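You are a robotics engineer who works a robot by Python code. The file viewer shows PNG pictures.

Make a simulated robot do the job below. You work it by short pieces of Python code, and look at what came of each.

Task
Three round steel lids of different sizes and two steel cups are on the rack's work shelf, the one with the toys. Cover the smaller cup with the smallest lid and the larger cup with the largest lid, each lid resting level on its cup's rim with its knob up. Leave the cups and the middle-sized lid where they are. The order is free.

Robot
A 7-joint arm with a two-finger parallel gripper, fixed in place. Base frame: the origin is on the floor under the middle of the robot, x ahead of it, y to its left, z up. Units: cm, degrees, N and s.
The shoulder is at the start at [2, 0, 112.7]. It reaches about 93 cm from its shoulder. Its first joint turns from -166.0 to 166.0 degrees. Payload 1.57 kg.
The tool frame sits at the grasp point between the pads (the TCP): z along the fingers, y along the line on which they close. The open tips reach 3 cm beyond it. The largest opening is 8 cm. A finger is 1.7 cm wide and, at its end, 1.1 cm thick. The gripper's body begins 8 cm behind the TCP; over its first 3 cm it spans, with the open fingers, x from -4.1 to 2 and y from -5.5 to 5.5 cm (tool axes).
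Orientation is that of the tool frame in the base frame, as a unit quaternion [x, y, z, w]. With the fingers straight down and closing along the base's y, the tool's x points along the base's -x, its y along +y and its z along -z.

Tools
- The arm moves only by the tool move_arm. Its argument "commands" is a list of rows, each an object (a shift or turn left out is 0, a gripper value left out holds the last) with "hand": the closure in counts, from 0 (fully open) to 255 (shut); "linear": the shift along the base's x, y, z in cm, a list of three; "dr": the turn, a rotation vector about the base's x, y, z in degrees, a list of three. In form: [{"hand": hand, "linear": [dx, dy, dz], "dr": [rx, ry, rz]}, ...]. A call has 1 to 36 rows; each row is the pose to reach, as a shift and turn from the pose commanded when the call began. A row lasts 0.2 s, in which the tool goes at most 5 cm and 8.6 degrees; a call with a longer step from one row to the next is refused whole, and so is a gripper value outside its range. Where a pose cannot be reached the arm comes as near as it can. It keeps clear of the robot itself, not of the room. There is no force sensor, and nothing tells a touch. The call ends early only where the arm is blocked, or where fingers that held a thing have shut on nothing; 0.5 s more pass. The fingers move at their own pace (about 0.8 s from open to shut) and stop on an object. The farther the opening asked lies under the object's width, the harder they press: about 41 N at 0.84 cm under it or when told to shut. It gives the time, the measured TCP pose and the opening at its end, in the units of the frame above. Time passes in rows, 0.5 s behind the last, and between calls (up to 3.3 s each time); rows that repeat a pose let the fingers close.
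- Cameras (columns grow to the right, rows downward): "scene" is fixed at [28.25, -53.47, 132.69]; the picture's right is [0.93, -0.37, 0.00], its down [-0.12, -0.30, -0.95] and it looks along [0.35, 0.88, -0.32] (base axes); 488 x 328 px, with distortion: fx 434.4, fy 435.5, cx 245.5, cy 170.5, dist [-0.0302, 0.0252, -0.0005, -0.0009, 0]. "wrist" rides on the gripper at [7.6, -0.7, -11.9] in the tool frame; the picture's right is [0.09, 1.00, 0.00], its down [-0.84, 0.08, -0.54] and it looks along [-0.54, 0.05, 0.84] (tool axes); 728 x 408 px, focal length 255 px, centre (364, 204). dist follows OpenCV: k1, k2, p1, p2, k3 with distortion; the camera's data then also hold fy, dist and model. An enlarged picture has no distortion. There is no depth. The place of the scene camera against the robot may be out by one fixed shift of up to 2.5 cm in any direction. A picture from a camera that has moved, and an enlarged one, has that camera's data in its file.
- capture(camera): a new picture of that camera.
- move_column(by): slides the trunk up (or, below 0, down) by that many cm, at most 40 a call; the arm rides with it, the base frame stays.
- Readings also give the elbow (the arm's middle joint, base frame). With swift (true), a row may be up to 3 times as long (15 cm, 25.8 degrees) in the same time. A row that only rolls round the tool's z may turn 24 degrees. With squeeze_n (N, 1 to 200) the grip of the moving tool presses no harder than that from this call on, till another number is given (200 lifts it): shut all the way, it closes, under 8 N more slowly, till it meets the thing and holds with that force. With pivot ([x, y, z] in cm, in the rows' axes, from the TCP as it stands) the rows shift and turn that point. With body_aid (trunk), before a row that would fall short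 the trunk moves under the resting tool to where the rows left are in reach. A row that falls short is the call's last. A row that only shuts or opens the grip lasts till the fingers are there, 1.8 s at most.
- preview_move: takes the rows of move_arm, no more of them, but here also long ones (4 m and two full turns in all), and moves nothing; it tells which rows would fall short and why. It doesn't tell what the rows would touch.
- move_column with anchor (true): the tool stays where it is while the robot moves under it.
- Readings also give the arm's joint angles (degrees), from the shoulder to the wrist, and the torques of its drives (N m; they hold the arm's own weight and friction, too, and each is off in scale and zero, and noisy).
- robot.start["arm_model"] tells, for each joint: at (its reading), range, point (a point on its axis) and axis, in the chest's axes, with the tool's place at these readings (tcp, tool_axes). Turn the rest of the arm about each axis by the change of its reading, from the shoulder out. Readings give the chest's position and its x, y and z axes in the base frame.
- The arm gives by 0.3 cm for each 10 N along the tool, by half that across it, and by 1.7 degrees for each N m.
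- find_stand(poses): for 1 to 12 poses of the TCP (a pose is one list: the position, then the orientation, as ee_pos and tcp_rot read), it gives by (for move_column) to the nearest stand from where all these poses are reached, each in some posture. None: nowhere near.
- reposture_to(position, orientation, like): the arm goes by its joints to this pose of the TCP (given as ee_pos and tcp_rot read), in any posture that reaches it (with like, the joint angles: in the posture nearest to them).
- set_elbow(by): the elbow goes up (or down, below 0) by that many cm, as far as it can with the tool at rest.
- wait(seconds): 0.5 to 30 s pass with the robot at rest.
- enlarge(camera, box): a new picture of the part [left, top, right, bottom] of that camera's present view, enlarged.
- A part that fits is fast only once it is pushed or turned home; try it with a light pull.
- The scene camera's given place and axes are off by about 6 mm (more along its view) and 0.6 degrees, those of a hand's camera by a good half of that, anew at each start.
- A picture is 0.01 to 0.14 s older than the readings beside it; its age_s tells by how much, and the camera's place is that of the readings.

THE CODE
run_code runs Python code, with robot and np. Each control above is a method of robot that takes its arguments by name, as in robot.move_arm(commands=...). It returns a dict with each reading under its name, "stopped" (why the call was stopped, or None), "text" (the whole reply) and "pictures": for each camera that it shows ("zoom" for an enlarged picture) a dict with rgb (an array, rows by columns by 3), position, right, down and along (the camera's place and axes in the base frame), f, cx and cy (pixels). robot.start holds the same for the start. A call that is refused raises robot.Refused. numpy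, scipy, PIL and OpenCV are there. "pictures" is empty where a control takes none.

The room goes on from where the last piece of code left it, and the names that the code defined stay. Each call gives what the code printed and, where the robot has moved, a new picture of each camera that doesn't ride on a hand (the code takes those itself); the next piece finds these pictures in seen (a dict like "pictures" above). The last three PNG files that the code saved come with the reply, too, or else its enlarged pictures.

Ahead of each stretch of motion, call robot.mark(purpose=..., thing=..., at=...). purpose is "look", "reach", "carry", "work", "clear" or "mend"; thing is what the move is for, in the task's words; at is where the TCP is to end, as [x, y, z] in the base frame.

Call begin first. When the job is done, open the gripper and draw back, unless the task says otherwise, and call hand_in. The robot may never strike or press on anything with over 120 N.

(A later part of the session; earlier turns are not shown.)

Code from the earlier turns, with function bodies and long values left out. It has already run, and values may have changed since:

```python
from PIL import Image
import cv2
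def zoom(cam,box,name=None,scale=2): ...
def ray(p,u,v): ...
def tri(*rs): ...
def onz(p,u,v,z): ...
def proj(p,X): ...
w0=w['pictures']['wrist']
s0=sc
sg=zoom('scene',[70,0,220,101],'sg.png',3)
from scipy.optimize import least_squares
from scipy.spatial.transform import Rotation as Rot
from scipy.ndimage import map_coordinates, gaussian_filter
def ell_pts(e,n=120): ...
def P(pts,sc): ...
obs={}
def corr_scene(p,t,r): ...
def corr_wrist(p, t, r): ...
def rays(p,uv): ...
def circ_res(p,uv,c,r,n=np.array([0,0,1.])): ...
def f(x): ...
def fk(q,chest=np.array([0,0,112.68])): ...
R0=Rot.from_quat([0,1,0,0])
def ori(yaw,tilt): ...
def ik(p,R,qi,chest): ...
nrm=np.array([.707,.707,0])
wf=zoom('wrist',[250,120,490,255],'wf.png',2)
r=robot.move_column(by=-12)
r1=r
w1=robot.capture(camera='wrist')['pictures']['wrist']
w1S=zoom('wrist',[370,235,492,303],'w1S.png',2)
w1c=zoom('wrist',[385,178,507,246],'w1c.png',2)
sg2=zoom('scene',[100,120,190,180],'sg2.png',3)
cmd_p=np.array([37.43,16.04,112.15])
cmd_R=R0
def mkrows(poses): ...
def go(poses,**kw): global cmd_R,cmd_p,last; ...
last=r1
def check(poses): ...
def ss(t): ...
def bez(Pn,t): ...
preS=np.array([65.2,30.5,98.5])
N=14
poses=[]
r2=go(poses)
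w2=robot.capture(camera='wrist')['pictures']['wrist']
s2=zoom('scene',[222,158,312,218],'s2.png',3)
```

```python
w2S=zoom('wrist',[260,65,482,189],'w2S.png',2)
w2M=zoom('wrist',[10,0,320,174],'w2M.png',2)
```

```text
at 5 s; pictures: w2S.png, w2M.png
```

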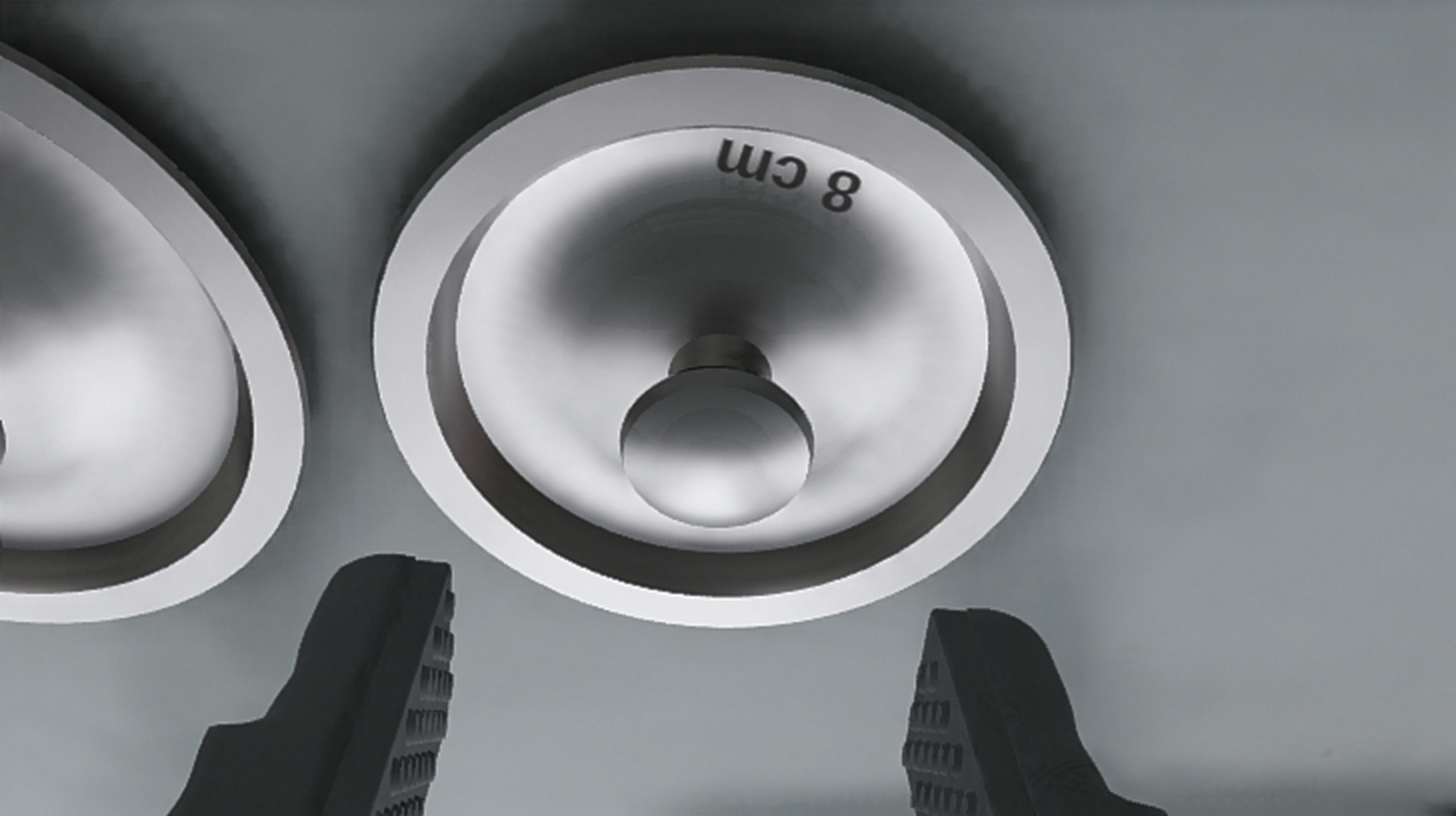

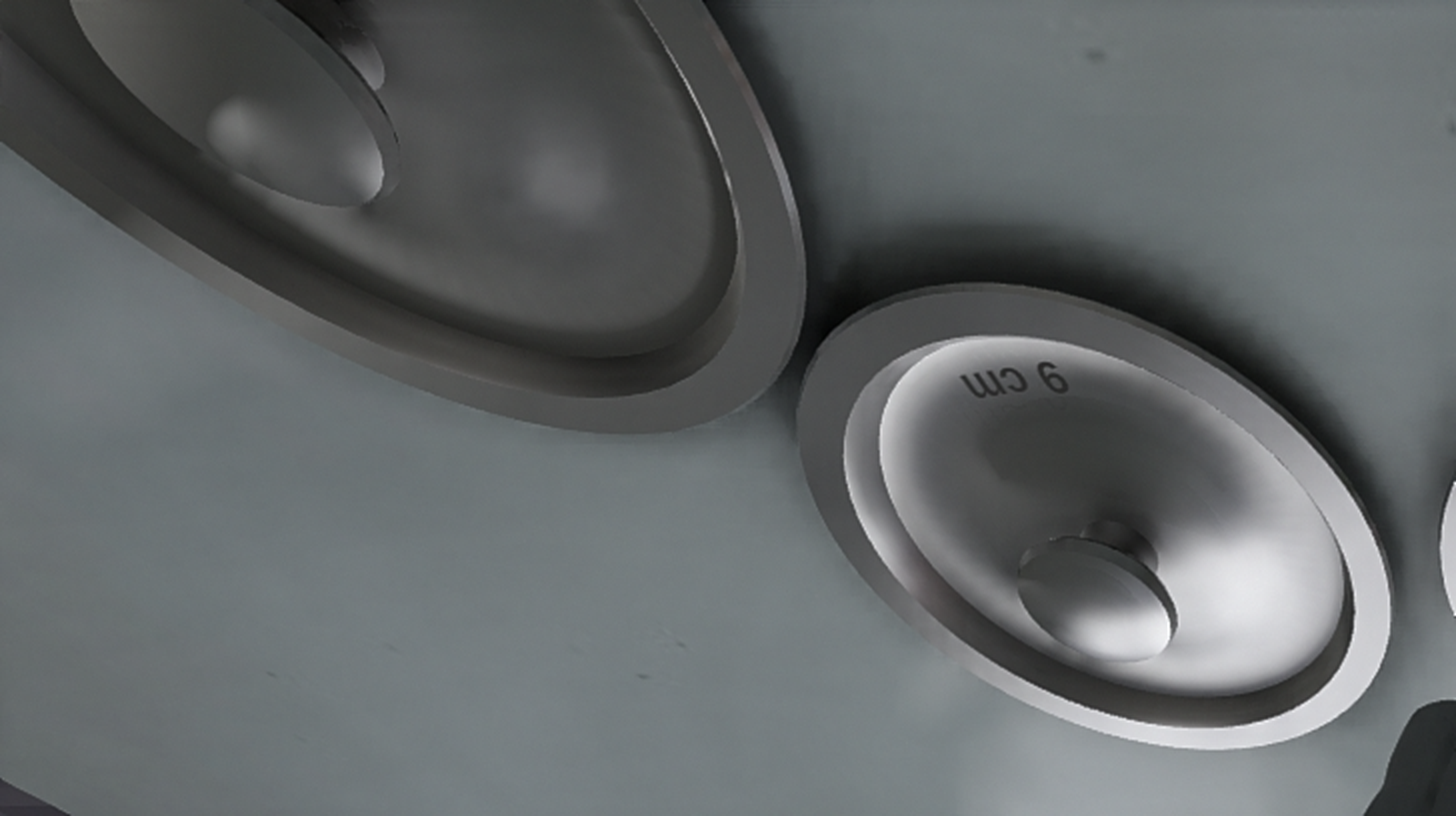

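```python
def snap(p,uv,rad=1.6,center=None):
    # move hand-picked points to the strongest edge along the ellipse normal
    g=gaussian_filter(p['rgb'].astype(float).mean(2),0.6)
    e=cv2.fitEllipse(uv.astype(np.float32));E=ell_pts(e,720);out=[]
    for a in uv:
        i=np.argmin(np.linalg.norm(E-a,axis=1));t=E[(i+1)%720]-E[i-1];n=np.array([t[1],-t[0]])/np.linalg.norm(t);t=t/np.linalg.norm(t)
        s=np.arange(-rad-.5,rad+.51,.1)
        pr=np.mean([map_coordinates(g,((a+k*t)+np.outer(s,n)).T[::-1],order=3,mode='nearest') for k in(-2,-1,0,1,2)],0)
        d=np.abs(np.gradient(pr));j=np.argmax(d)
        out.append(a+n*s[j] if 1<j<len(s)-2 else a)
    return np.array(out)
O=[]  # (name,pic,view,uv)
for n in obs:
    for p,k,uv in obs[n]: O.append((n,p,'s' if k=='s' else 0,snap(p,uv,1.0) if n in 'SML' else uv))
def add(n,p,v,pts,sc=2,sn=True):
    uv=P(pts,sc);O.append((n,p,v,snap(p,uv) if sn else uv))
add('S',w1S,1,[(480,465),(520,375),(620,298),(780,264),(900,284),(975,343),(1002,420),(960,515),(850,592),(705,620),(570,593),(500,530)])
add('c1',w1c,1,[(520,241),(450,299),(395,385),(366,490),(385,590),(460,680),(560,724),(660,737),(715,734)],sn=False)
add('S',w2S,2,[(375,345),(410,225),(530,110),(715,68),(900,108),(1030,220),(1070,350),(1030,480),(900,592),(725,628),(550,591),(420,482)])
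add('M',w2M,2,[(797,430),(830,335),(980,291),(1150,335),(1300,435),(1390,610),(1350,708),(1210,750),(1050,713),(900,612),(825,520)])
add('L',w2M,2,[(700,5),(765,150),(802,290),(770,385),(630,434),(450,404),(270,320),(130,235),(20,158)],sn=False)
views={0:robot.start,1:r1,2:r2}
vpic={0:w0,1:w1,2:w2}
Cc=np.array([7.6,-.7,-11.9])
CM=R0.inv().as_matrix()@np.c_[w0['right'],w0['down'],w0['along']]
for v in views:
    Rt=Rot.from_quat(views[v]['tcp_rot']);pp=vpic[v]
    print(Rt.inv().apply(pp['position']-views[v]['ee_pos']),np.degrees(Rot.from_matrix(Rt.inv().as_matrix()@np.c_[pp['right'],pp['down'],pp['along']]@CM.T).as_rotvec()))
# fingertip inner corners: (pic,cam,view,sx,sy,uv)
F=[(wf,'w',0,1,-1,P([(308,170)],2)),(wf,'w',0,1,1,P([(1087,243)],2)),(wf,'w',0,-1,-1,P([(315,315)],2)),(wf,'w',0,-1,1,P([(1052,378)],2)),
   (w2S,'w',2,1,-1,P([(450,563)],2)),(w2S,'w',2,1,1,P([(932,609)],2)),
   (s2,'s',2,1,1,P([(551,441)],3)),(s2,'s',2,-1,1,P([(606,367)],3)),(s2,'s',2,1,-1,P([(832,507)],3)),
   (sg,'s',0,1,1,P([(600,856)],3)),(sg2,'s',1,1,1,P([(612,598)],3))]
init={'S':[66.9,31.7,90.4,4.16],'M':[73,24.1,90.4,4.66],'L':[71.6,14,90.4,5.18],'c1':[48.7,27.4,97.7,3.85],'c2':[75,0.3,99.4,4.86]}
def BA(verbose=True):
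    global X,cam,B,tipc,tool
    names=list(init);vs=list(views);nv=len(vs)
    x0=np.r_[np.zeros(12),0.85,0,3.0,np.zeros(6*nv),np.concatenate([init[n] for n in names])]
    ob=15+6*nv
    def camf(x,p,v):
        if v=='s': return corr_scene(p,x[0:3],x[3:6])
        q=corr_wrist(p,x[6:9],x[9:12])
        if v is None: return q
        i=15+6*vs.index(v);return corr_scene(q,x[i:i+3],x[i+3:i+6])
    def toolf(x,v):
        i=15+6*vs.index(v);q=corr_scene(vpic[v],x[i:i+3],x[i+3:i+6])
        Rm=np.c_[q['right'],q['down'],q['along']]@CM.T
        return q['position']-Rm@Cc,Rm
    def f(x,parts=False):
        res=[x[0:3]/1.5,x[3:6]/0.5,x[6:9]/0.4,x[9:12]/0.35,(x[12:15]-[.85,0,3])/[.05,.15,.1]]
        for j,v in enumerate(vs):
            res+= [x[15+6*j:18+6*j]/0.08,x[18+6*j:21+6*j]/0.08,(toolf(x,v)[0]-views[v]['ee_pos'])/0.12]
        b={n:x[ob+4*i:ob+4*i+4] for i,n in enumerate(names)}
        ro=[circ_res(camf(x,p,v),uv,b[n][:3],b[n][3])/(0.6 if n in 'SML' else 1.0) for n,p,v,uv in O]
        rf=[]
        for p,k,v,sx,sy,uv in F:
            t,Rm=toolf(x,v);Xp=t+Rm@[sx*x[12],sy*(views[v]['opening']/2+x[13]),x[14]]
            rf.append(((proj(camf(x,p,'s' if k=='s' else v),Xp)-uv)/(1.2 if k=='s' else 2)).ravel())
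        res.append([(b['S'][2]-b['M'][2])/.1,(b['L'][2]-b['M'][2])/.1,(b['c2'][3]-b['c1'][3]-b['L'][3]+b['S'][3])/.1])
        if parts: return b,ro,rf
        return np.concatenate(res+ro+rf)
    sol=least_squares(f,x0,loss='soft_l1',f_scale=2);X=sol.x
    sd=np.sqrt(np.diag(np.linalg.inv(sol.jac.T@sol.jac)))
    B,ro,rf=f(X,True);cam=lambda p,v:camf(X,p,v);tool=lambda v:toolf(X,v)
    print('cost',sol.cost,'scene',X[:6],'wrist',X[6:12],'tip',X[12:15])
    for j,v in enumerate(vs):print(v,X[15+6*j:21+6*j],tool(v)[0])
    for i,n in enumerate(names):print(n,B[n],sd[ob+4*i:ob+4*i+4])
    if verbose:
        print([(o[0],o[2],round(float(np.sqrt(np.mean(r**2))),1)) for o,r in zip(O,ro)]);print(np.array(rf).T)
BA()
# knob head top edge, and other circles on the lid's axis
def axis_circle(n,p,v,pts,sc,z0,r0):
    q=cam(p,v);uv=P(pts,sc)
    s=least_squares(lambda y:circ_res(q,uv,B[n][:3]+[0,0,y[0]],y[1]),[z0,r0]);return s.x,np.abs(s.fun).max()
print('knob top edge',axis_circle('S',w2S,2,[(623,458),(716,388),(810,458),(716,527),(650,507),(785,506)],2,1,1))
print('inner',axis_circle('S',w2S,2,[(427,360),(715,126),(1016,360),(725,597)],2,0,3.5))
print('floor',axis_circle('S',w2S,2,[(457,330),(988,335),(725,552),(540,492),(900,498)],2,-.7,3.3))
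print('stem foot',axis_circle('S',w2S,2,[(669,372),(720,334),(771,374),(685,346),(755,346)],2,-.3,.6))
print('L knob',axis_circle('L',w2M,2,[(72,5),(140,100),(230,170),(340,207),(383,170),(345,90),(260,10)],2,1,1.2))
```

```text
[  7.72  -0.82 -11.99] [-0.   -0.11  0.  ]
[  7.79  -0.71 -11.81] [ 0.01 -0.08 -0.05]
[  7.73  -0.63 -11.84] [-0.02  0.02  0.09]
cost 74.79626991949851 scene [-0.71 -1.   -0.81 -0.33  0.66 -0.08] wrist [ 0.06  0.71  0.04 -0.39 -0.15 -0.41] tip [0.83 0.08 2.96]
0 [ 0.03  0.05 -0.03  0.01 -0.01  0.06] [ 37.35  16.06 124.15]
1 [ 0.09  0.01  0.1   0.03 -0.   -0.04] [ 37.31  16.02 112.2 ]
2 [-0.   -0.03 -0.04 -0.03 -0.04  0.  ] [65.1  30.31 98.38]
S [66.87 31.89 90.51  4.16] [0.09 0.08 0.13 0.01]
M [72.99 24.28 90.58  4.65] [0.1  0.08 0.13 0.01]
L [71.66 14.23 90.6   5.2 ] [0.1  0.08 0.14 0.02]
c1 [48.68 27.61 97.76  3.84] [0.06 0.05 0.12 0.01]
c2 [75.47  0.65 99.41  4.89] [1.03 1.18 0.7  0.1 ]
[('S', 's', 1.4), ('S', 0, 0.4), ('M', 's', 1.3), ('M', 0, 1.3), ('L', 's', 1.3), ('L', 0, 0.5), ('c1', 's', 0.6), ('c1', 0, 0.7), ('c2', 's', 0.4), ('S', 1, 0.9), ('c1', 1, 0.8), ('S', 2, 0.9), ('M', 2, 1.8), ('L', 2, 2.5)]
[[ 0.12 -0.31 -0.13 -0.35  0.01  0.02 -0.52 -0.34 -0.01  0.94  0.46]
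 [-0.3  -0.23 -0.35  0.45 -0.12 -0.25  0.1  -0.76 -0.15 -0.13  0.33]]
knob top edge (array([1.12, 1.09]), np.float64(0.6378567690381997))
inner (array([0.01, 3.53]), np.float64(0.3489241960019738))
floor (array([-0.56,  3.24]), np.float64(0.5428494108506359))
stem foot (array([-0.35,  0.62]), np.float64(0.38426087598036895))
L knob (array([1.11, 1.29]), np.float64(2.1440011235093905))
at 5 s; pictures: none, as the robot has not moved
```

```python
RS=ori(35,25)
knob=np.array([B['S'][0],B['S'][1],91.52])
gS=cmd_p+(knob-RS.apply([0,0,2.2])-tool(2)[0]);print(gS)
p0=cmd_p.copy();N=6
poses=[(bez([p0,[gS[0],gS[1],p0[2]-2],gS],ss(i/N)),RS,115+30*min(1,i/3)) for i in range(1,N+1)]
robot.mark(purpose='reach',thing='smallest lid',at=[float(v) for v in gS])
r3=go(poses)
w3S=zoom('wrist',[250,90,482,220],'w3S.png',2)
s3=zoom('scene',[227,170,309,225],'s3.png',3)
```

```text
[66.2  31.55 93.63]
time: 6.8
ee_pos: [66.15, 31.52, 93.62]
tcp_rot: [-0.292, 0.932, 0.065, 0.205]
opening: 3.38
joint angles: [-22.3, 48.0, 4.9, 61.9, 0.9, 45.7, -10.5]
joint torques: [-0.16, -18.09, 0.57, -6.83, -0.01, -0.63, 0.09]
elbow: [28.76, 11.33, 122.34]
joints allow a turn about the tool's z of: [210.0, -190.0]
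trunk travel left (down, up): [-18.7, 29.3]
chest position: [0.07, -0.04, 100.71]
chest axes: [[1.0, 0.0, -0.0001], [0.0, 1.0, 0.0], [0.0001, 0.0, 1.0]]
stopped None cmd [66.2  31.55 93.63] rot err [-0.03  0.18 -0.19]
at 7 s; pictures: scene, w3S.png, s3.png
```

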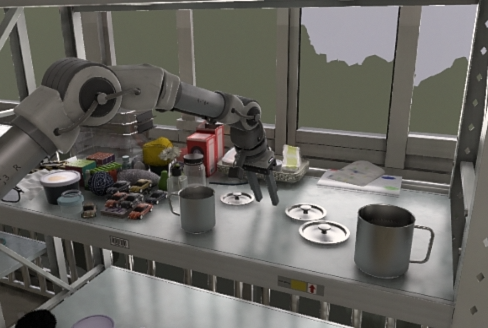

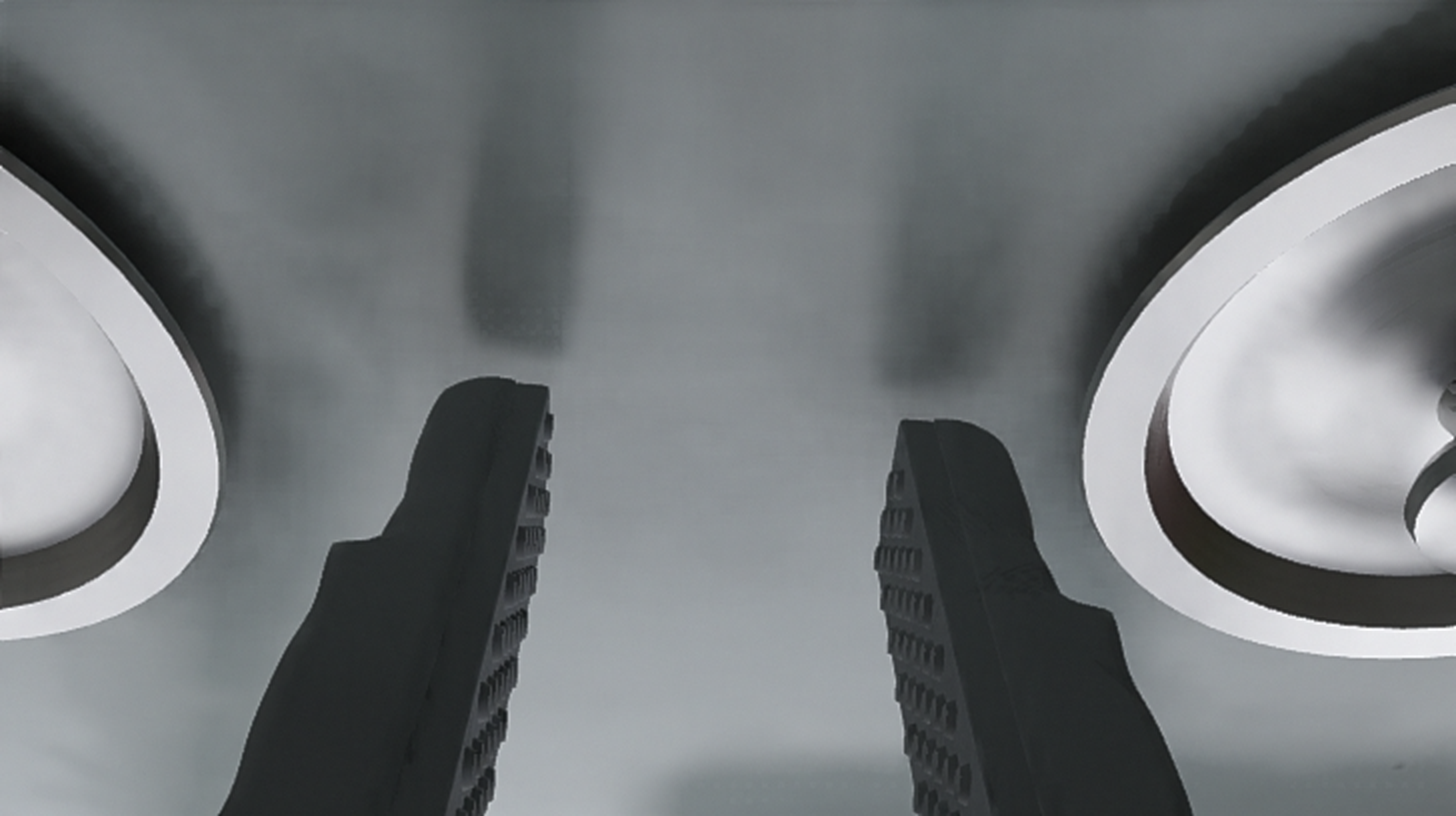

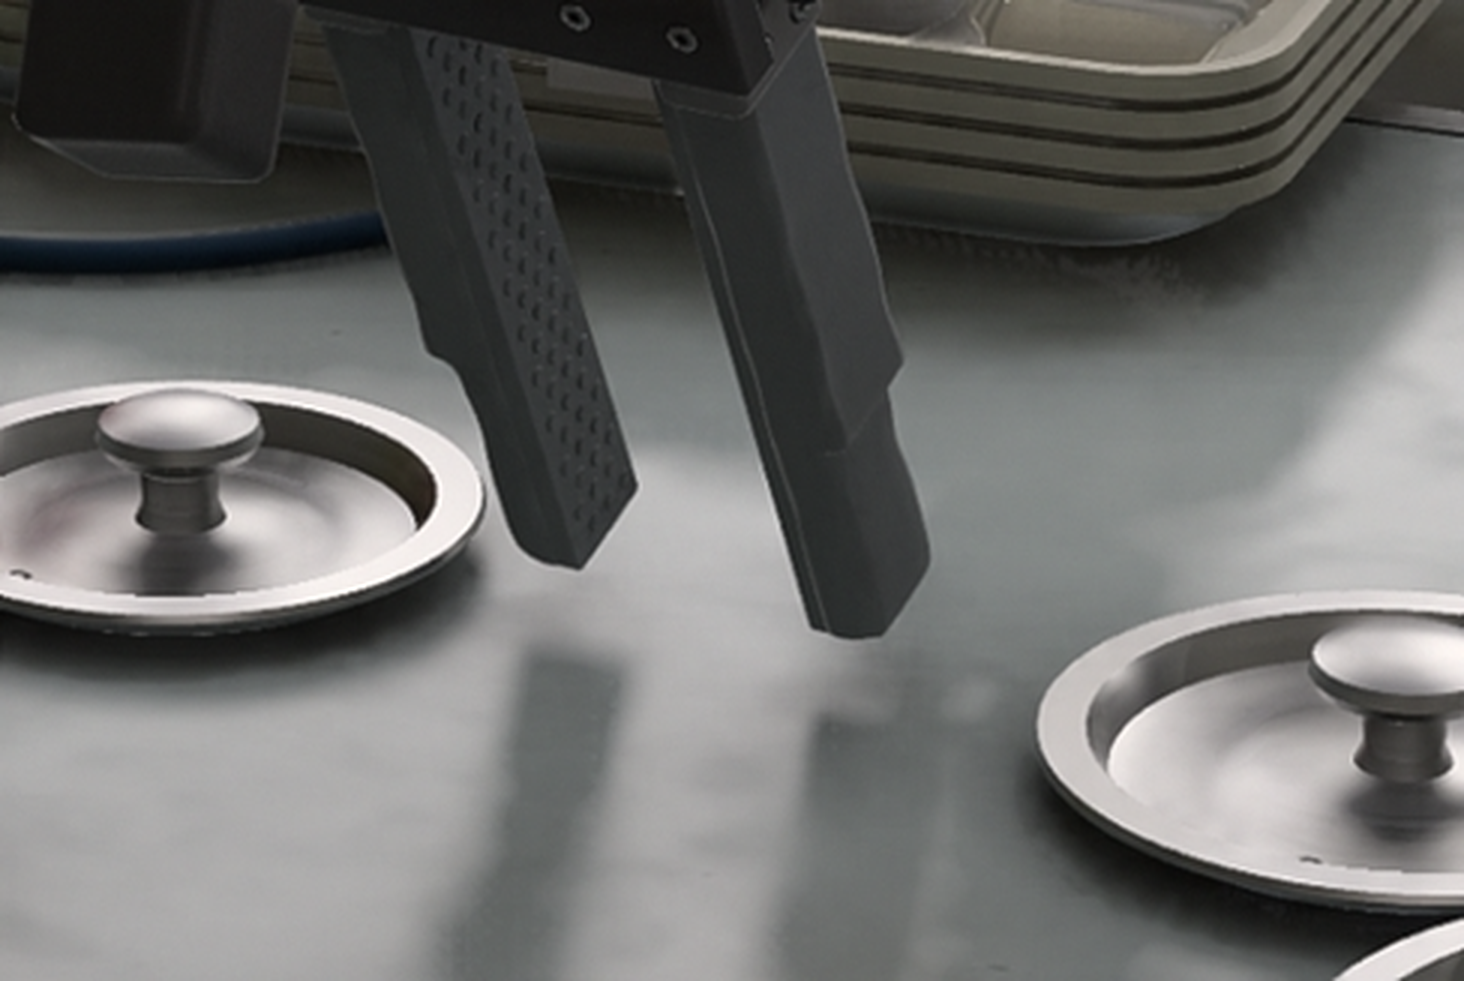

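```python
w3=robot.capture(camera='wrist')['pictures']['wrist']
Image.fromarray(w3['rgb']).resize((1456,816),Image.LANCZOS).save('w3.png')
w3b=zoom('wrist',[375,80,615,215],'w3b.png',2)
s3b=zoom('scene',[170,150,278,222],'s3b.png',3)
```

```text
at 7 s; pictures: w3.png, w3b.png, s3b.png
```

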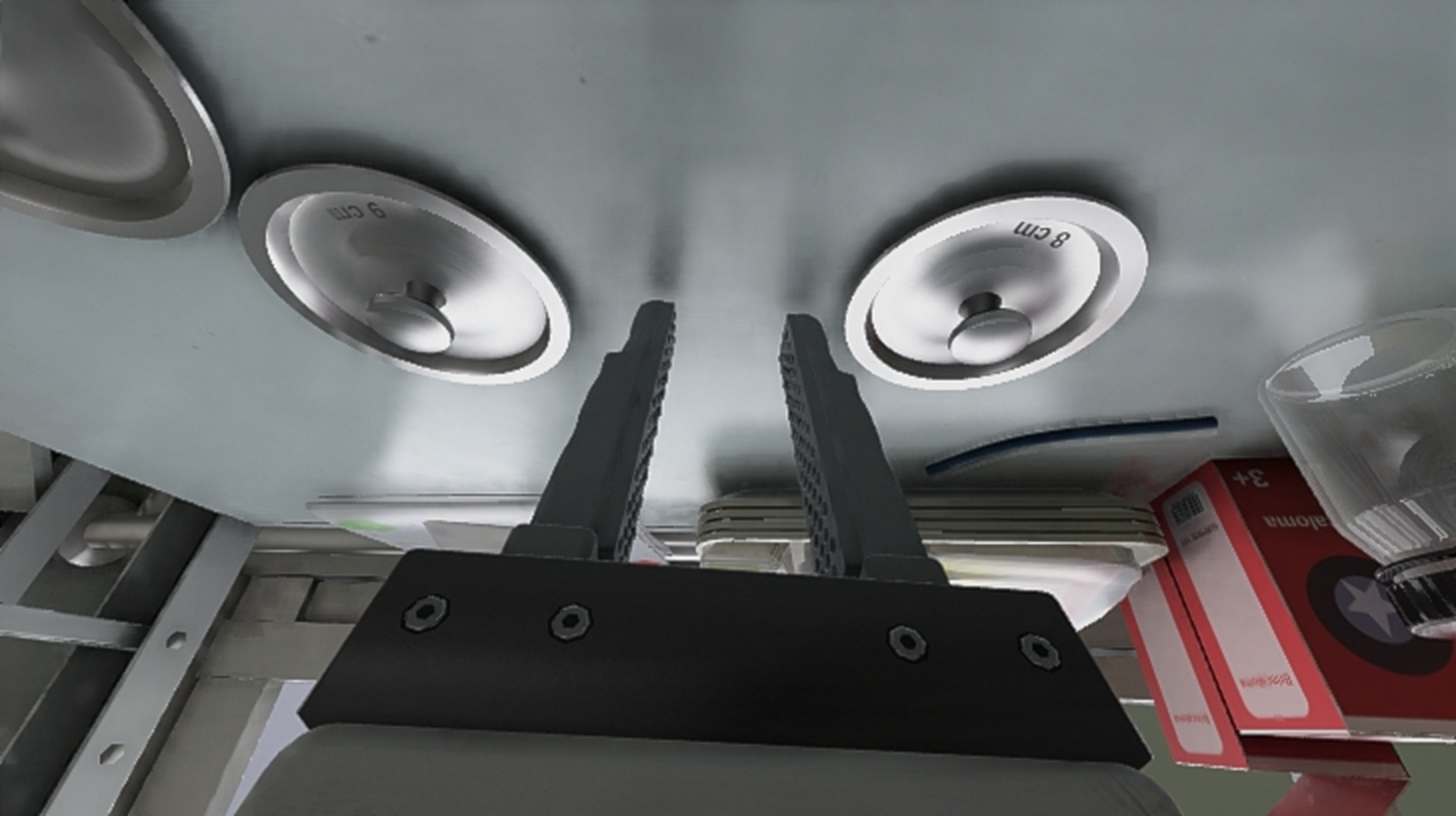

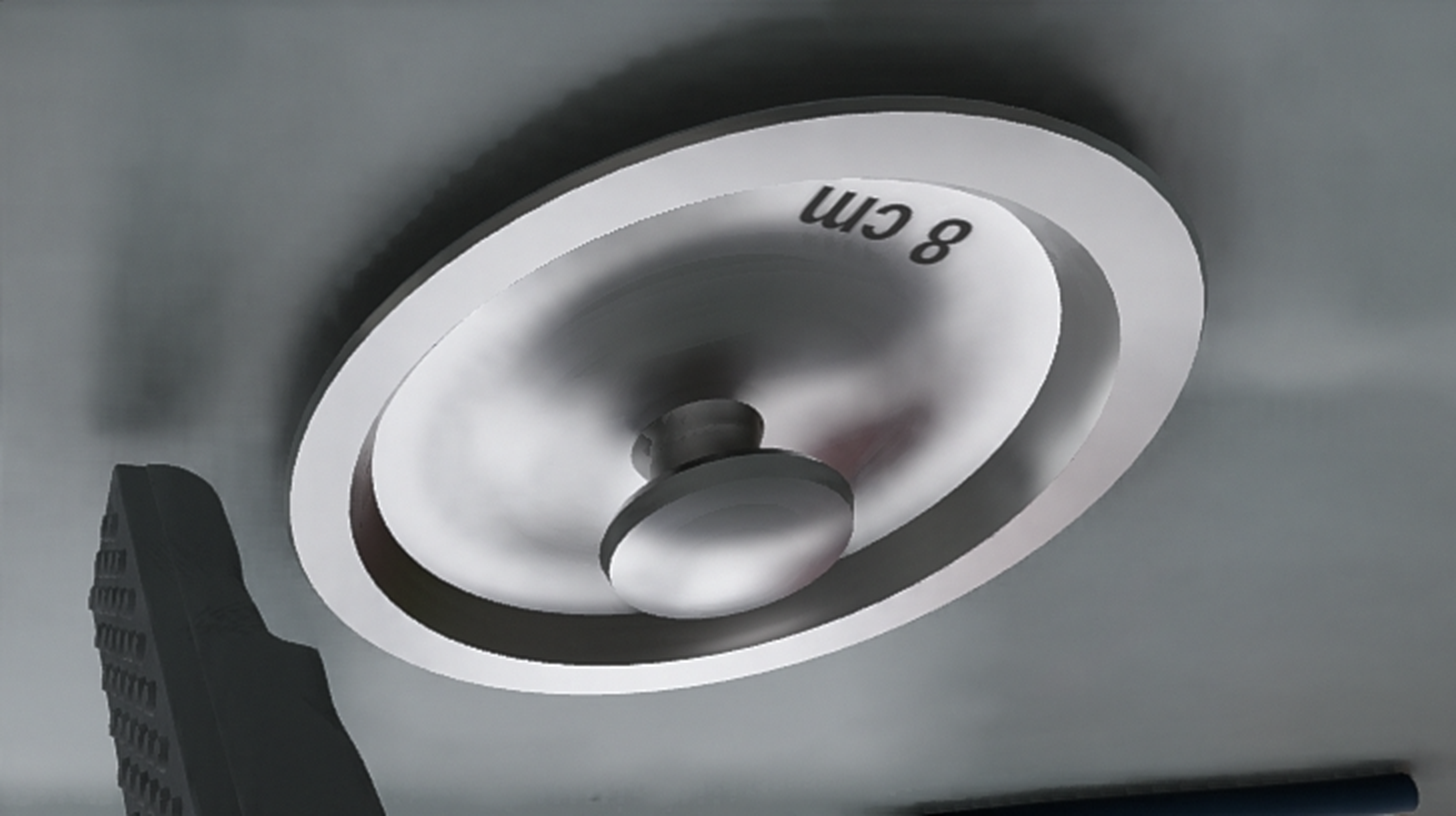

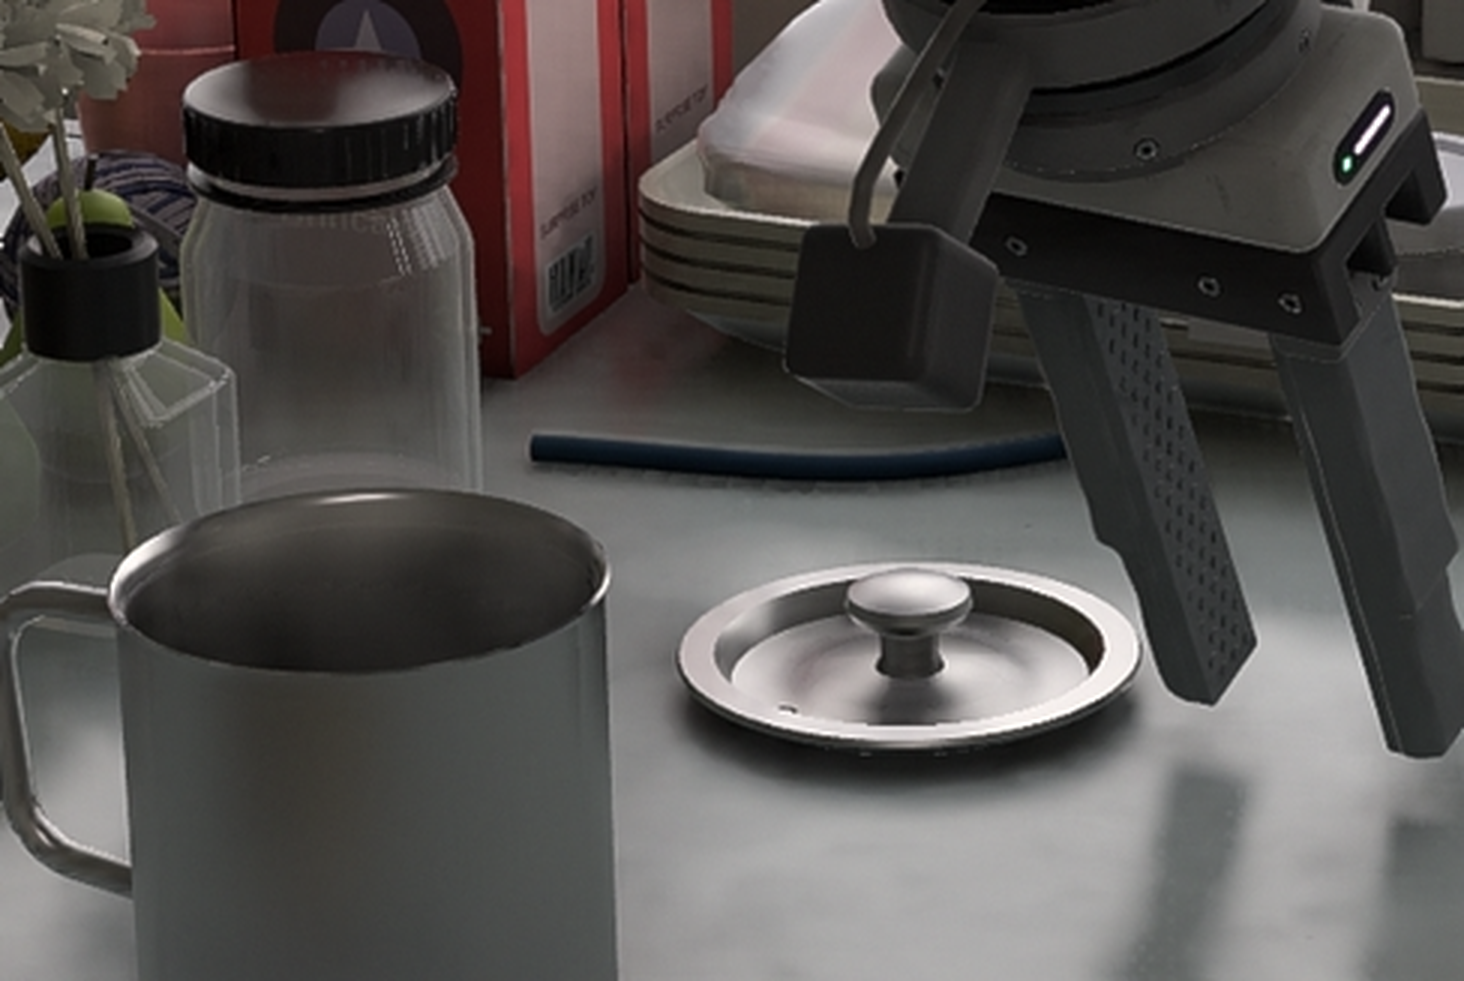

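```python
views[3]=r3;vpic[3]=w3;init['S2']=[62.5,38,90.5,4.16]
add('S2',w3b,3,[(290,505),(340,380),(480,243),(690,144),(905,111),(1100,152),(1203,295),(1150,448),(1000,573),(800,660),(590,694),(400,660),(315,590)])
add('S2',s3b,'s',[(678,658),(760,583),(905,562),(1060,583),(1142,655),(1060,723),(910,744),(760,724)],3)
add('M',w3S,3,[(5,170),(100,265),(180,365),(219,475),(190,565),(110,618),(10,639)],sn=False)
F+=[(s3,'s',3,1,1,P([(582,570)],3)),(s3,'s',3,-1,1,P([(638,487)],3)),(s3,'s',3,1,-1,P([(810,629)],3)),(w3S,'w',3,1,-1,P([(549,386)],2)),(w3S,'w',3,1,1,P([(902,420)],2))]
BA()
jar=tri(ray(cam(s3b,'s'),320/3,90/3),ray(cam(w1,1),1183/2,524/2),ray(cam(w0,0),1085/2,428/2));print('jar top',jar)
print('flower',tri(ray(cam(s0,'s'),510/3,460/3),ray(cam(w1,1),1228/2,475/2),ray(cam(w0,0),1102/2,375/2)))
# camera box's corners in the scene picture
t3,R3=tool(3);cp=cam(w3,3)
print('cam in tool',R3.T@(cp['position']-t3))
box=np.array([cp['position']+a*cp['right']+b*cp['down']+c*cp['along'] for a in(-1.4,1.4) for b in(-1.4,1.4) for c in(-2.8,0)])
print(np.c_[box,proj(cam(s3b,'s'),box)*3])
boxT=(box-t3)@R3
for yaw,tilt in[(35,25),(35,18),(35,12),(50,25),(50,18),(65,25)]:
    R=ori(yaw,tilt);t=np.r_[B['S2'][:2],91.52]-R.apply([0,0,2.2]);bb=t+R.apply(boxT)
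    body=t+R.apply([[a,5.5,c] for a in(-4.1,2) for c in(-8,-11)])
    print(yaw,tilt,'cam low',bb[:,2].min().round(1),'cam dist to cup axis',np.linalg.norm(bb[:,:2]-B['c1'][:2],axis=1).min().round(1),'body to jar axis',np.linalg.norm(body[:,:2]-jar[0][:2],axis=1).min().round(1),'body low',body[:,2].min().round(1))
```

```text
cost 3833.8674445731413 scene [-0.09  0.21 -0.09 -0.33 -0.15  0.28] wrist [-0.01  0.65  0.08 -0.33 -0.15  0.08] tip [0.86 0.05 2.63]
0 [-0.04 -0.    0.16 -0.03 -0.02  0.04] [ 37.28  16.   124.34]
1 [ 0.1   0.    0.1   0.03 -0.06  0.01] [ 37.33  16.01 112.22]
2 [ 0.03 -0.15  0.08  0.01 -0.04 -0.1 ] [65.14 30.18 98.51]
3 [ 0.13 -0.05  0.17  0.05 -0.06 -0.12] [66.18 31.52 93.57]
S [66.91 31.74 90.54  4.15] [0.12 0.1  0.24 0.02]
M [73.08 24.09 90.46  4.67] [0.15 0.1  0.24 0.02]
L [72.13 13.86 90.    5.28] [0.17 0.1  0.25 0.02]
c1 [48.7  27.56 97.69  3.86] [0.13 0.09 0.28 0.02]
c2 [74.92  0.23 99.19  4.92] [50.23 55.57 32.46  0.12]
S2 [61.68 38.09 90.26  4.26] [0.81 2.39 2.01 0.75]
[('S', 's', 37.7), ('S', 0, 1.2), ('M', 's', 44.3), ('M', 0, 1.5), ('L', 's', 58.8), ('L', 0, 2.8), ('c1', 's', 28.3), ('c1', 0, 0.7), ('c2', 's', 34.3), ('S', 1, 0.8), ('c1', 1, 1.1), ('S', 2, 0.9), ('M', 2, 2.3), ('L', 2, 2.6), ('S2', 3, 1.1), ('S2', 's', 24.1), ('M', 3, 3.2)]
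[[-0.25  1.97 -0.13  1.64  0.57  1.54 -0.    1.31  0.23 -2.4  -6.51 -0.5
   1.55 -1.    1.09  0.59]
 [ 4.64  3.2   6.25  5.53  4.91  3.79 28.06 26.23 29.5   8.71 23.55 32.86
  31.27 33.91  4.58  3.57]]
jar top (array([53.46, 48.74, 99.95]), [np.float64(0.6734598108347971), np.float64(0.5646819610893923), np.float64(0.17059910400253128)])
flower (array([ 46.94,  45.33, 102.54]), [np.float64(0.5270964761796868), np.float64(0.40921086609969737), np.float64(0.16214002853626094)])
cam in tool [  7.01  -0.65 -12.18]
[[  55.57   21.39  102.    912.05  495.23]
 [  57.44   22.85  100.52  996.62  539.31]
 [  56.66   22.4   104.38  958.31  310.07]
 [  58.54   23.86  102.9  1041.14  358.98]
 [  53.8    23.56  101.9   747.99  467.49]
 [  55.67   25.02  100.42  835.75  511.66]
 [  54.89   24.56  104.27  794.47  285.33]
 [  56.77   26.02  102.79  880.48  334.17]]
35 25 cam low 100.4 cam dist to cup axis 1.7 body to jar axis 7.9 body low 99.9
35 18 cam low 101.9 cam dist to cup axis 2.9 body to jar axis 8.0 body low 100.6
35 12 cam low 103.1 cam dist to cup axis 4.1 body to jar axis 8.2 body low 101.1
50 25 cam low 100.4 cam dist to cup axis 2.8 body to jar axis 8.4 body low 99.9
50 18 cam low 101.9 cam dist to cup axis 3.4 body to jar axis 7.9 body low 100.6
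65 25 cam low 100.4 cam dist to cup axis 6.6 body to jar axis 9.4 body low 99.9
at 7 s; pictures: none, as the robot has not moved
```

```python
import scipy.optimize as so
def least_squares(f,x0,**kw):
    if 'loss' in kw: x0=so.least_squares(f,x0,method='lm').x
    return so.least_squares(f,x0,**kw)
init['S2']=[61.6,38.1,90.5,4.16]
BA()
jar=tri(ray(cam(s3b,'s'),320/3,90/3),ray(cam(w1,1),1183/2,524/2),ray(cam(w0,0),1085/2,428/2));print('jar top',jar)
t3,R3=tool(3);cp=cam(w3,3)
box=np.array([cp['position']+a*cp['right']+b*cp['down']+c*cp['along'] for a in(-1.4,1.4) for b in(-1.4,1.4) for c in(-2.8,0)])
print(np.c_[box,proj(cam(s3b,'s'),box)*3])
```

```text
cost 485.3441239837734 scene [-0.69 -1.01 -0.76 -0.39  0.65 -0.06] wrist [ 0.07  0.7   0.05 -0.43 -0.18 -0.46] tip [0.83 0.09 2.97]
0 [ 0.03  0.05 -0.03  0.02  0.01  0.05] [ 37.34  16.06 124.14]
1 [ 0.09  0.01  0.09  0.02  0.01 -0.05] [ 37.3   16.01 112.19]
2 [-0.   -0.04 -0.06 -0.03 -0.02  0.01] [65.1  30.3  98.36]
3 [ 0.05 -0.    0.1   0.02 -0.08 -0.01] [66.09 31.59 93.5 ]
S [66.87 31.88 90.47  4.16] [0.07 0.06 0.12 0.01]
M [72.99 24.27 90.55  4.65] [0.08 0.06 0.12 0.01]
L [71.66 14.22 90.58  5.2 ] [0.08 0.07 0.12 0.01]
c1 [48.67 27.59 97.72  3.85] [0.05 0.05 0.11 0.01]
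c2 [ 10.49 -74.13 141.5    4.89] [70.93 81.56 49.49  0.1 ]
S2 [61.44 37.84 90.46  4.16] [0.07 0.1  0.13 0.03]
[('S', 's', 1.4), ('S', 0, 0.4), ('M', 's', 1.3), ('M', 0, 1.3), ('L', 's', 1.4), ('L', 0, 0.5), ('c1', 's', 0.6), ('c1', 0, 0.7), ('c2', 's', 30.0), ('S', 1, 1.0), ('c1', 1, 0.8), ('S', 2, 0.9), ('M', 2, 1.8), ('L', 2, 2.4), ('S2', 3, 0.9), ('S2', 's', 0.8), ('M', 3, 2.8)]
[[ 0.07 -0.23 -0.2  -0.24 -0.07  0.13 -0.5  -0.39  0.15  1.01  0.51 -0.5
   0.26 -0.28  0.17 -0.46]
 [-0.27 -0.05 -0.55  0.42 -0.06 -0.08  0.02 -0.72 -0.11 -0.07  0.34  0.16
  -0.25 -0.02 -0.07 -0.24]]
jar top (array([54.11, 50.29, 98.25]), [np.float64(0.1536287394107671), np.float64(0.11945539124182979), np.float64(0.0422806420986033)])
[[  55.46   21.49  102.    905.82  384.94]
 [  57.33   22.95  100.52  989.87  429.02]
 [  56.53   22.51  104.37  946.97  201.67]
 [  58.4    23.98  102.89 1029.45  250.49]
 [  53.67   23.64  101.87  742.96  362.92]
 [  55.55   25.1   100.39  830.16  406.95]
 [  54.74   24.67  104.24  784.39  182.53]
 [  56.62   26.13  102.76  870.01  231.14]]
at 7 s; pictures: none, as the robot has not moved
```

```python
from scipy.interpolate import CubicSpline
knob=np.array([B['S2'][0],B['S2'][1],91.50])
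gS=cmd_p+(knob-RS.apply([0,0,2.2])-tool(3)[0]);print(gS)
p0=cmd_p.copy();N=10;up=np.array([0,0,1.])
poses=[(bez([p0,p0+3*up,p0+4.2*up,gS+4.2*up,gS+3.5*up,gS+2.5*up,gS],ss(i/N)),RS,None) for i in range(1,N+1)]
check(poses)
robot.mark(purpose='mend',thing='smallest lid',at=[float(v) for v in gS])
r4=go(poses)
w4S=zoom('wrist',[250,90,482,220],'w4S.png',2)
s4=zoom('scene',[197,165,279,220],'s4.png',3)
```

```text
[60.8  37.27 93.62]
[66.2  31.55 94.11] step 0.5 0.0 tip [67.24 32.28 91.4 ] cam [ 55.94  23.52 102.39] beam 12.9
[66.11 31.65 95.22] step 1.1 0.0 tip [67.15 32.38 92.51] cam [ 55.85  23.61 103.5 ] beam 12.4
[65.56 32.24 96.38] step 1.4 0.0 tip [66.6  32.96 93.66] cam [ 55.3   24.2  104.65] beam 11.8
[64.27 33.59 97.12] step 2.0 0.0 tip [65.31 34.32 94.4 ] cam [ 54.01  25.55 105.39] beam 11.1
[62.65 35.3  97.26] step 2.4 0.0 tip [63.69 36.03 94.54] cam [ 52.39  27.27 105.53] beam 10.7
[61.44 36.59 96.84] step 1.8 0.0 tip [62.48 37.31 94.12] cam [ 51.18  28.55 105.12] beam 10.7
[60.92 37.14 96.01] step 1.1 0.0 tip [61.96 37.87 93.29] cam [ 50.66  29.1  104.28] beam 11.0
[60.8  37.26 94.96] step 1.1 0.0 tip [61.84 37.99 92.25] cam [ 50.54  29.22 103.24] beam 11.4
[60.8  37.27 94.03] step 0.9 0.0 tip [61.83 38.   91.31] cam [ 50.54  29.23 102.3 ] beam 11.8
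[60.8  37.27 93.62] step 0.4 0.0 tip [61.83 38.   90.91] cam [ 50.54  29.23 101.9 ] beam 12.0
time: 9.1
ee_pos: [60.73, 37.27, 93.52]
tcp_rot: [-0.292, 0.932, 0.065, 0.207]
opening: 3.38
joint angles: [-30.2, 44.2, 3.1, 69.1, -1.3, 41.8, -2.1]
joint torques: [0.35, -17.12, 0.49, -6.87, -0.03, -0.64, 0.02]
elbow: [25.77, 13.84, 124.05]
joints allow a turn about the tool's z of: [200.0, -200.0]
trunk travel left (down, up): [-18.7, 29.3]
chest position: [0.06, -0.04, 100.71]
chest axes: [[1.0, 0.0, -0.0001], [0.0, 1.0, 0.0], [0.0001, 0.0, 1.0]]
stopped None cmd [60.8  37.27 93.62] rot err [ 0.04 -0.03 -0.2 ]
at 9 s; pictures: scene, w4S.png, s4.png
```

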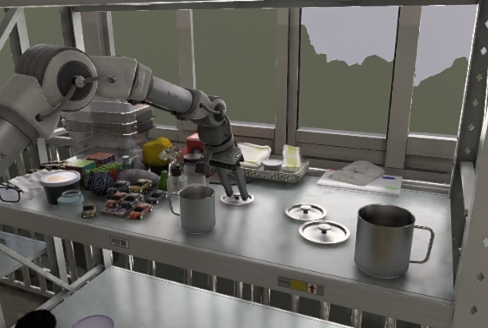

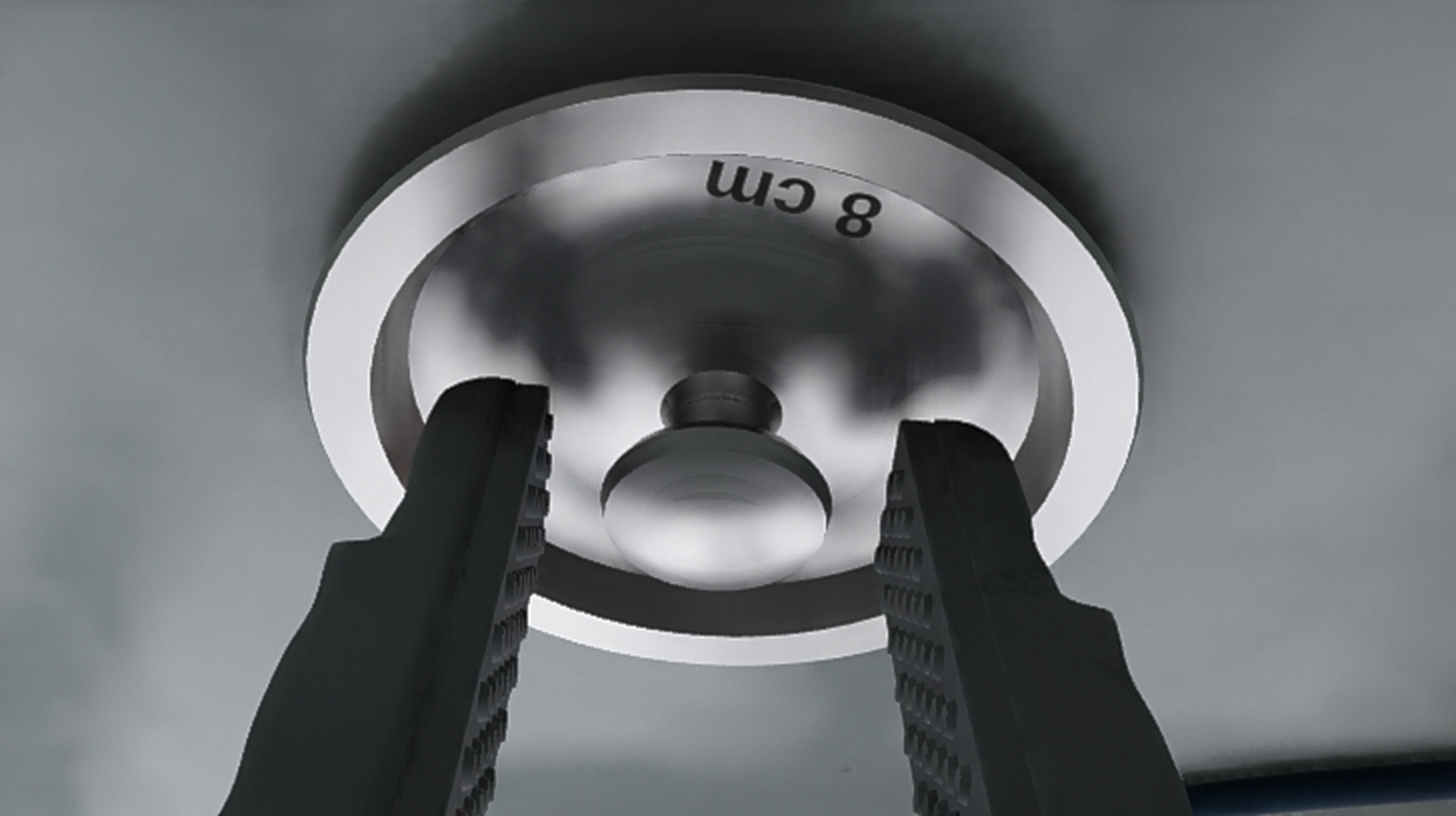

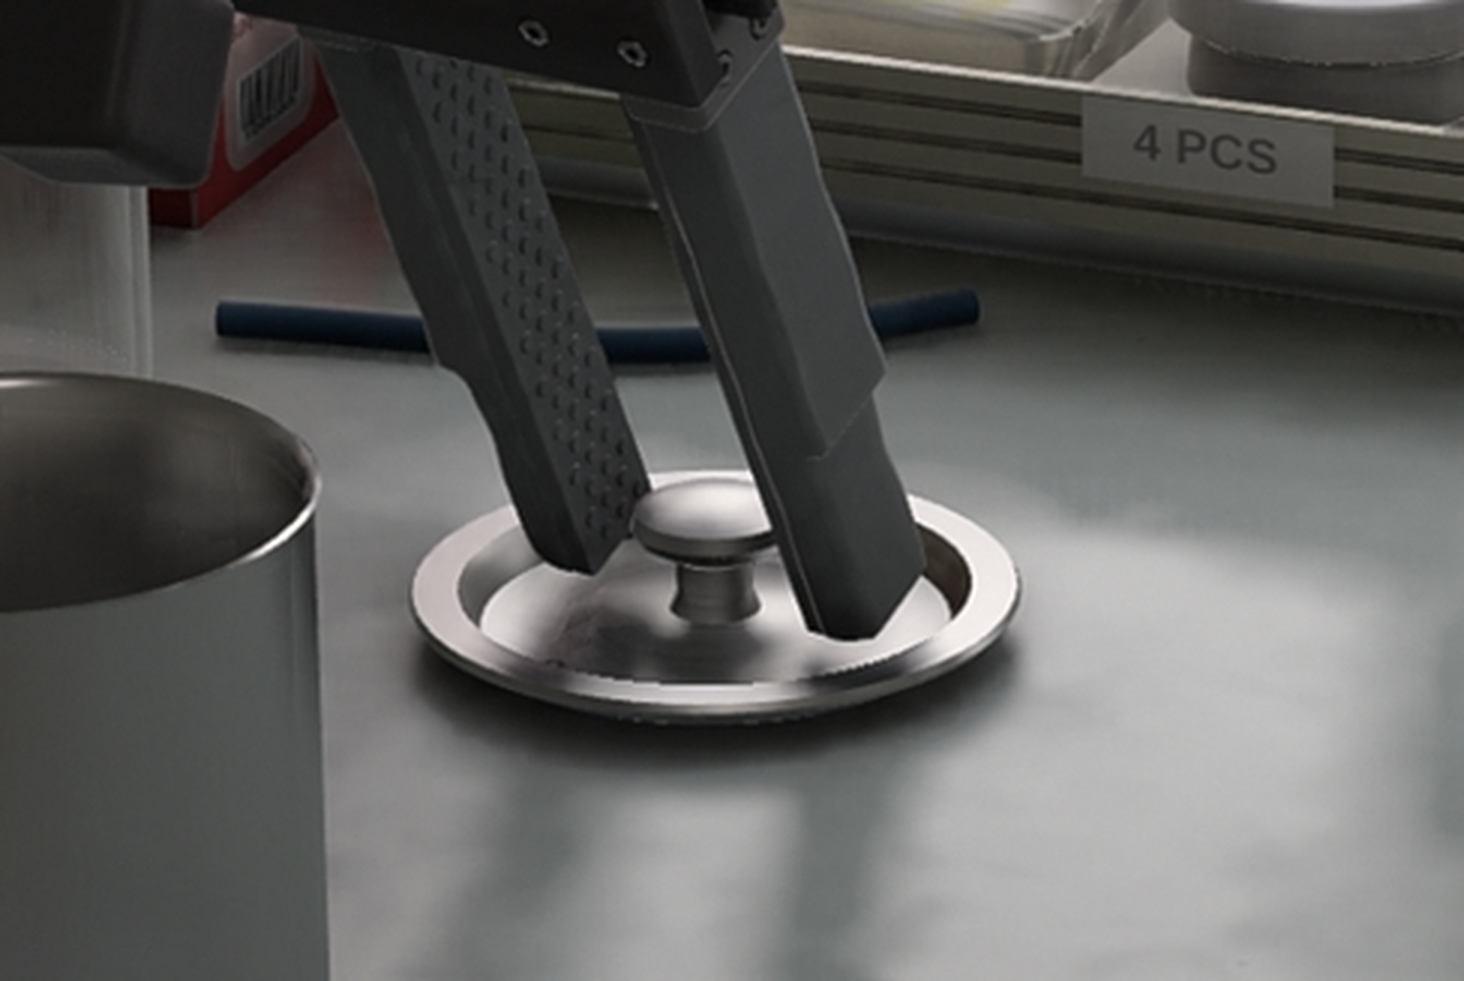

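```python
w4=w4S
robot.mark(purpose='reach',thing='smallest lid',at=[float(v) for v in gS])
r5=go([(cmd_p,RS,255)],squeeze_n=22)
w5S=zoom('wrist',[250,90,482,220],'w5S.png',2)
hov=cmd_p+np.r_[B['c1'][:2]-B['S2'][:2],10.0]
if 1.7<r5['opening']<2.5:
    p0=cmd_p.copy();N=13
    poses=[(bez([p0,p0+6*up,p0+(hov-p0)*[.15,.15,0]+12*up,hov+(p0-hov)*[.1,.1,0]+2*up,hov],ss(i/N)),RS,None) for i in range(1,N+1)]
    check(poses)
    robot.mark(purpose='carry',thing='smallest lid',at=[float(v) for v in hov-2.5*up])
    r6=go(poses)
    w6S=zoom('wrist',[235,65,500,214],'w6S.png',2)
    s6=zoom('scene',[156,158,238,213],'s6.png',3)
```

```text
time: 10.2
ee_pos: [60.73, 37.26, 93.51]
tcp_rot: [-0.292, 0.932, 0.065, 0.207]
opening: 2.15
joint angles: [-30.2, 44.2, 3.1, 69.1, -1.3, 41.8, -2.1]
joint torques: [0.07, -17.17, 0.44, -6.91, -0.03, -0.57, 0.07]
elbow: [25.77, 13.84, 124.05]
joints allow a turn about the tool's z of: [200.0, -200.0]
trunk travel left (down, up): [-18.7, 29.3]
chest position: [0.06, -0.04, 100.71]
chest axes: [[1.0, 0.0, 0.0], [0.0, 1.0, 0.0], [0.0, 0.0, 1.0]]
stopped None cmd [60.8  37.27 93.62] rot err [ 0.04 -0.03 -0.2 ]
[60.79 37.27 94.03] step 0.4 0.0 tip [61.83 37.99 91.31] cam [ 50.53  29.23 102.3 ] beam 11.8
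[60.74 37.23 95.15] step 1.1 0.0 tip [61.78 37.96 92.43] cam [ 50.48  29.19 103.42] beam 11.3
[60.54 37.06 96.81] step 1.7 0.0 tip [61.58 37.79 94.09] cam [ 50.28  29.02 105.09] beam 10.6
[60.   36.63 98.79] step 2.1 0.0 tip [61.04 37.36 96.07] cam [ 49.74  28.59 107.07] beam 9.5
[ 58.98  35.81 100.8 ] step 2.4 0.0 tip [60.01 36.54 98.08] cam [ 48.71  27.77 109.07] beam 8.3
[ 57.39  34.54 102.55] step 2.7 0.0 tip [58.43 35.26 99.83] cam [ 47.13  26.5  110.82] beam 7.3
[ 55.34  32.89 103.81] step 2.9 0.0 tip [ 56.37  33.62 101.09] cam [ 45.07  24.85 112.09] beam 6.6
[ 53.1   31.09 104.5 ] step 3.0 0.0 tip [ 54.14  31.82 101.78] cam [ 42.84  23.05 112.78] beam 6.6
[ 51.04  29.44 104.66] step 2.6 0.0 tip [ 52.08  30.17 101.94] cam [ 40.78  21.4  112.93] beam 7.1
[ 49.47  28.19 104.45] step 2.0 0.0 tip [ 50.51  28.91 101.73] cam [ 39.21  20.15 112.72] beam 7.9
[ 48.54  27.43 104.08] step 1.3 0.0 tip [ 49.57  28.16 101.36] cam [ 38.27  19.4  112.36] beam 8.6
[ 48.12  27.1  103.76] step 0.6 0.0 tip [ 49.16  27.83 101.04] cam [ 37.86  19.06 112.03] beam 9.0
[ 48.02  27.02 103.62] step 0.2 0.0 tip [ 49.06  27.75 100.91] cam [ 37.76  18.98 111.9 ] beam 9.2
time: 13.1
ee_pos: [48.19, 27.01, 103.69]
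tcp_rot: [-0.292, 0.932, 0.065, 0.207]
opening: 2.14
joint angles: [-25.3, 13.3, 4.7, 101.1, 1.8, 40.7, -6.2]
joint torques: [-0.39, -10.98, 0.15, -6.85, -0.11, -0.65, 0.11]
elbow: [12.46, 5.1, 134.9]
joints allow a turn about the tool's z of: [190.0, -210.0]
trunk travel left (down, up): [-18.7, 29.3]
chest position: [0.06, -0.04, 100.71]
chest axes: [[1.0, 0.0, 0.0], [0.0, 1.0, 0.0], [0.0, 0.0, 1.0]]
stopped None cmd [ 48.02  27.02 103.62] rot err [ 0.04 -0.03 -0.2 ]
at 13 s; pictures: scene, w5S.png, w6S.png, s6.png
```

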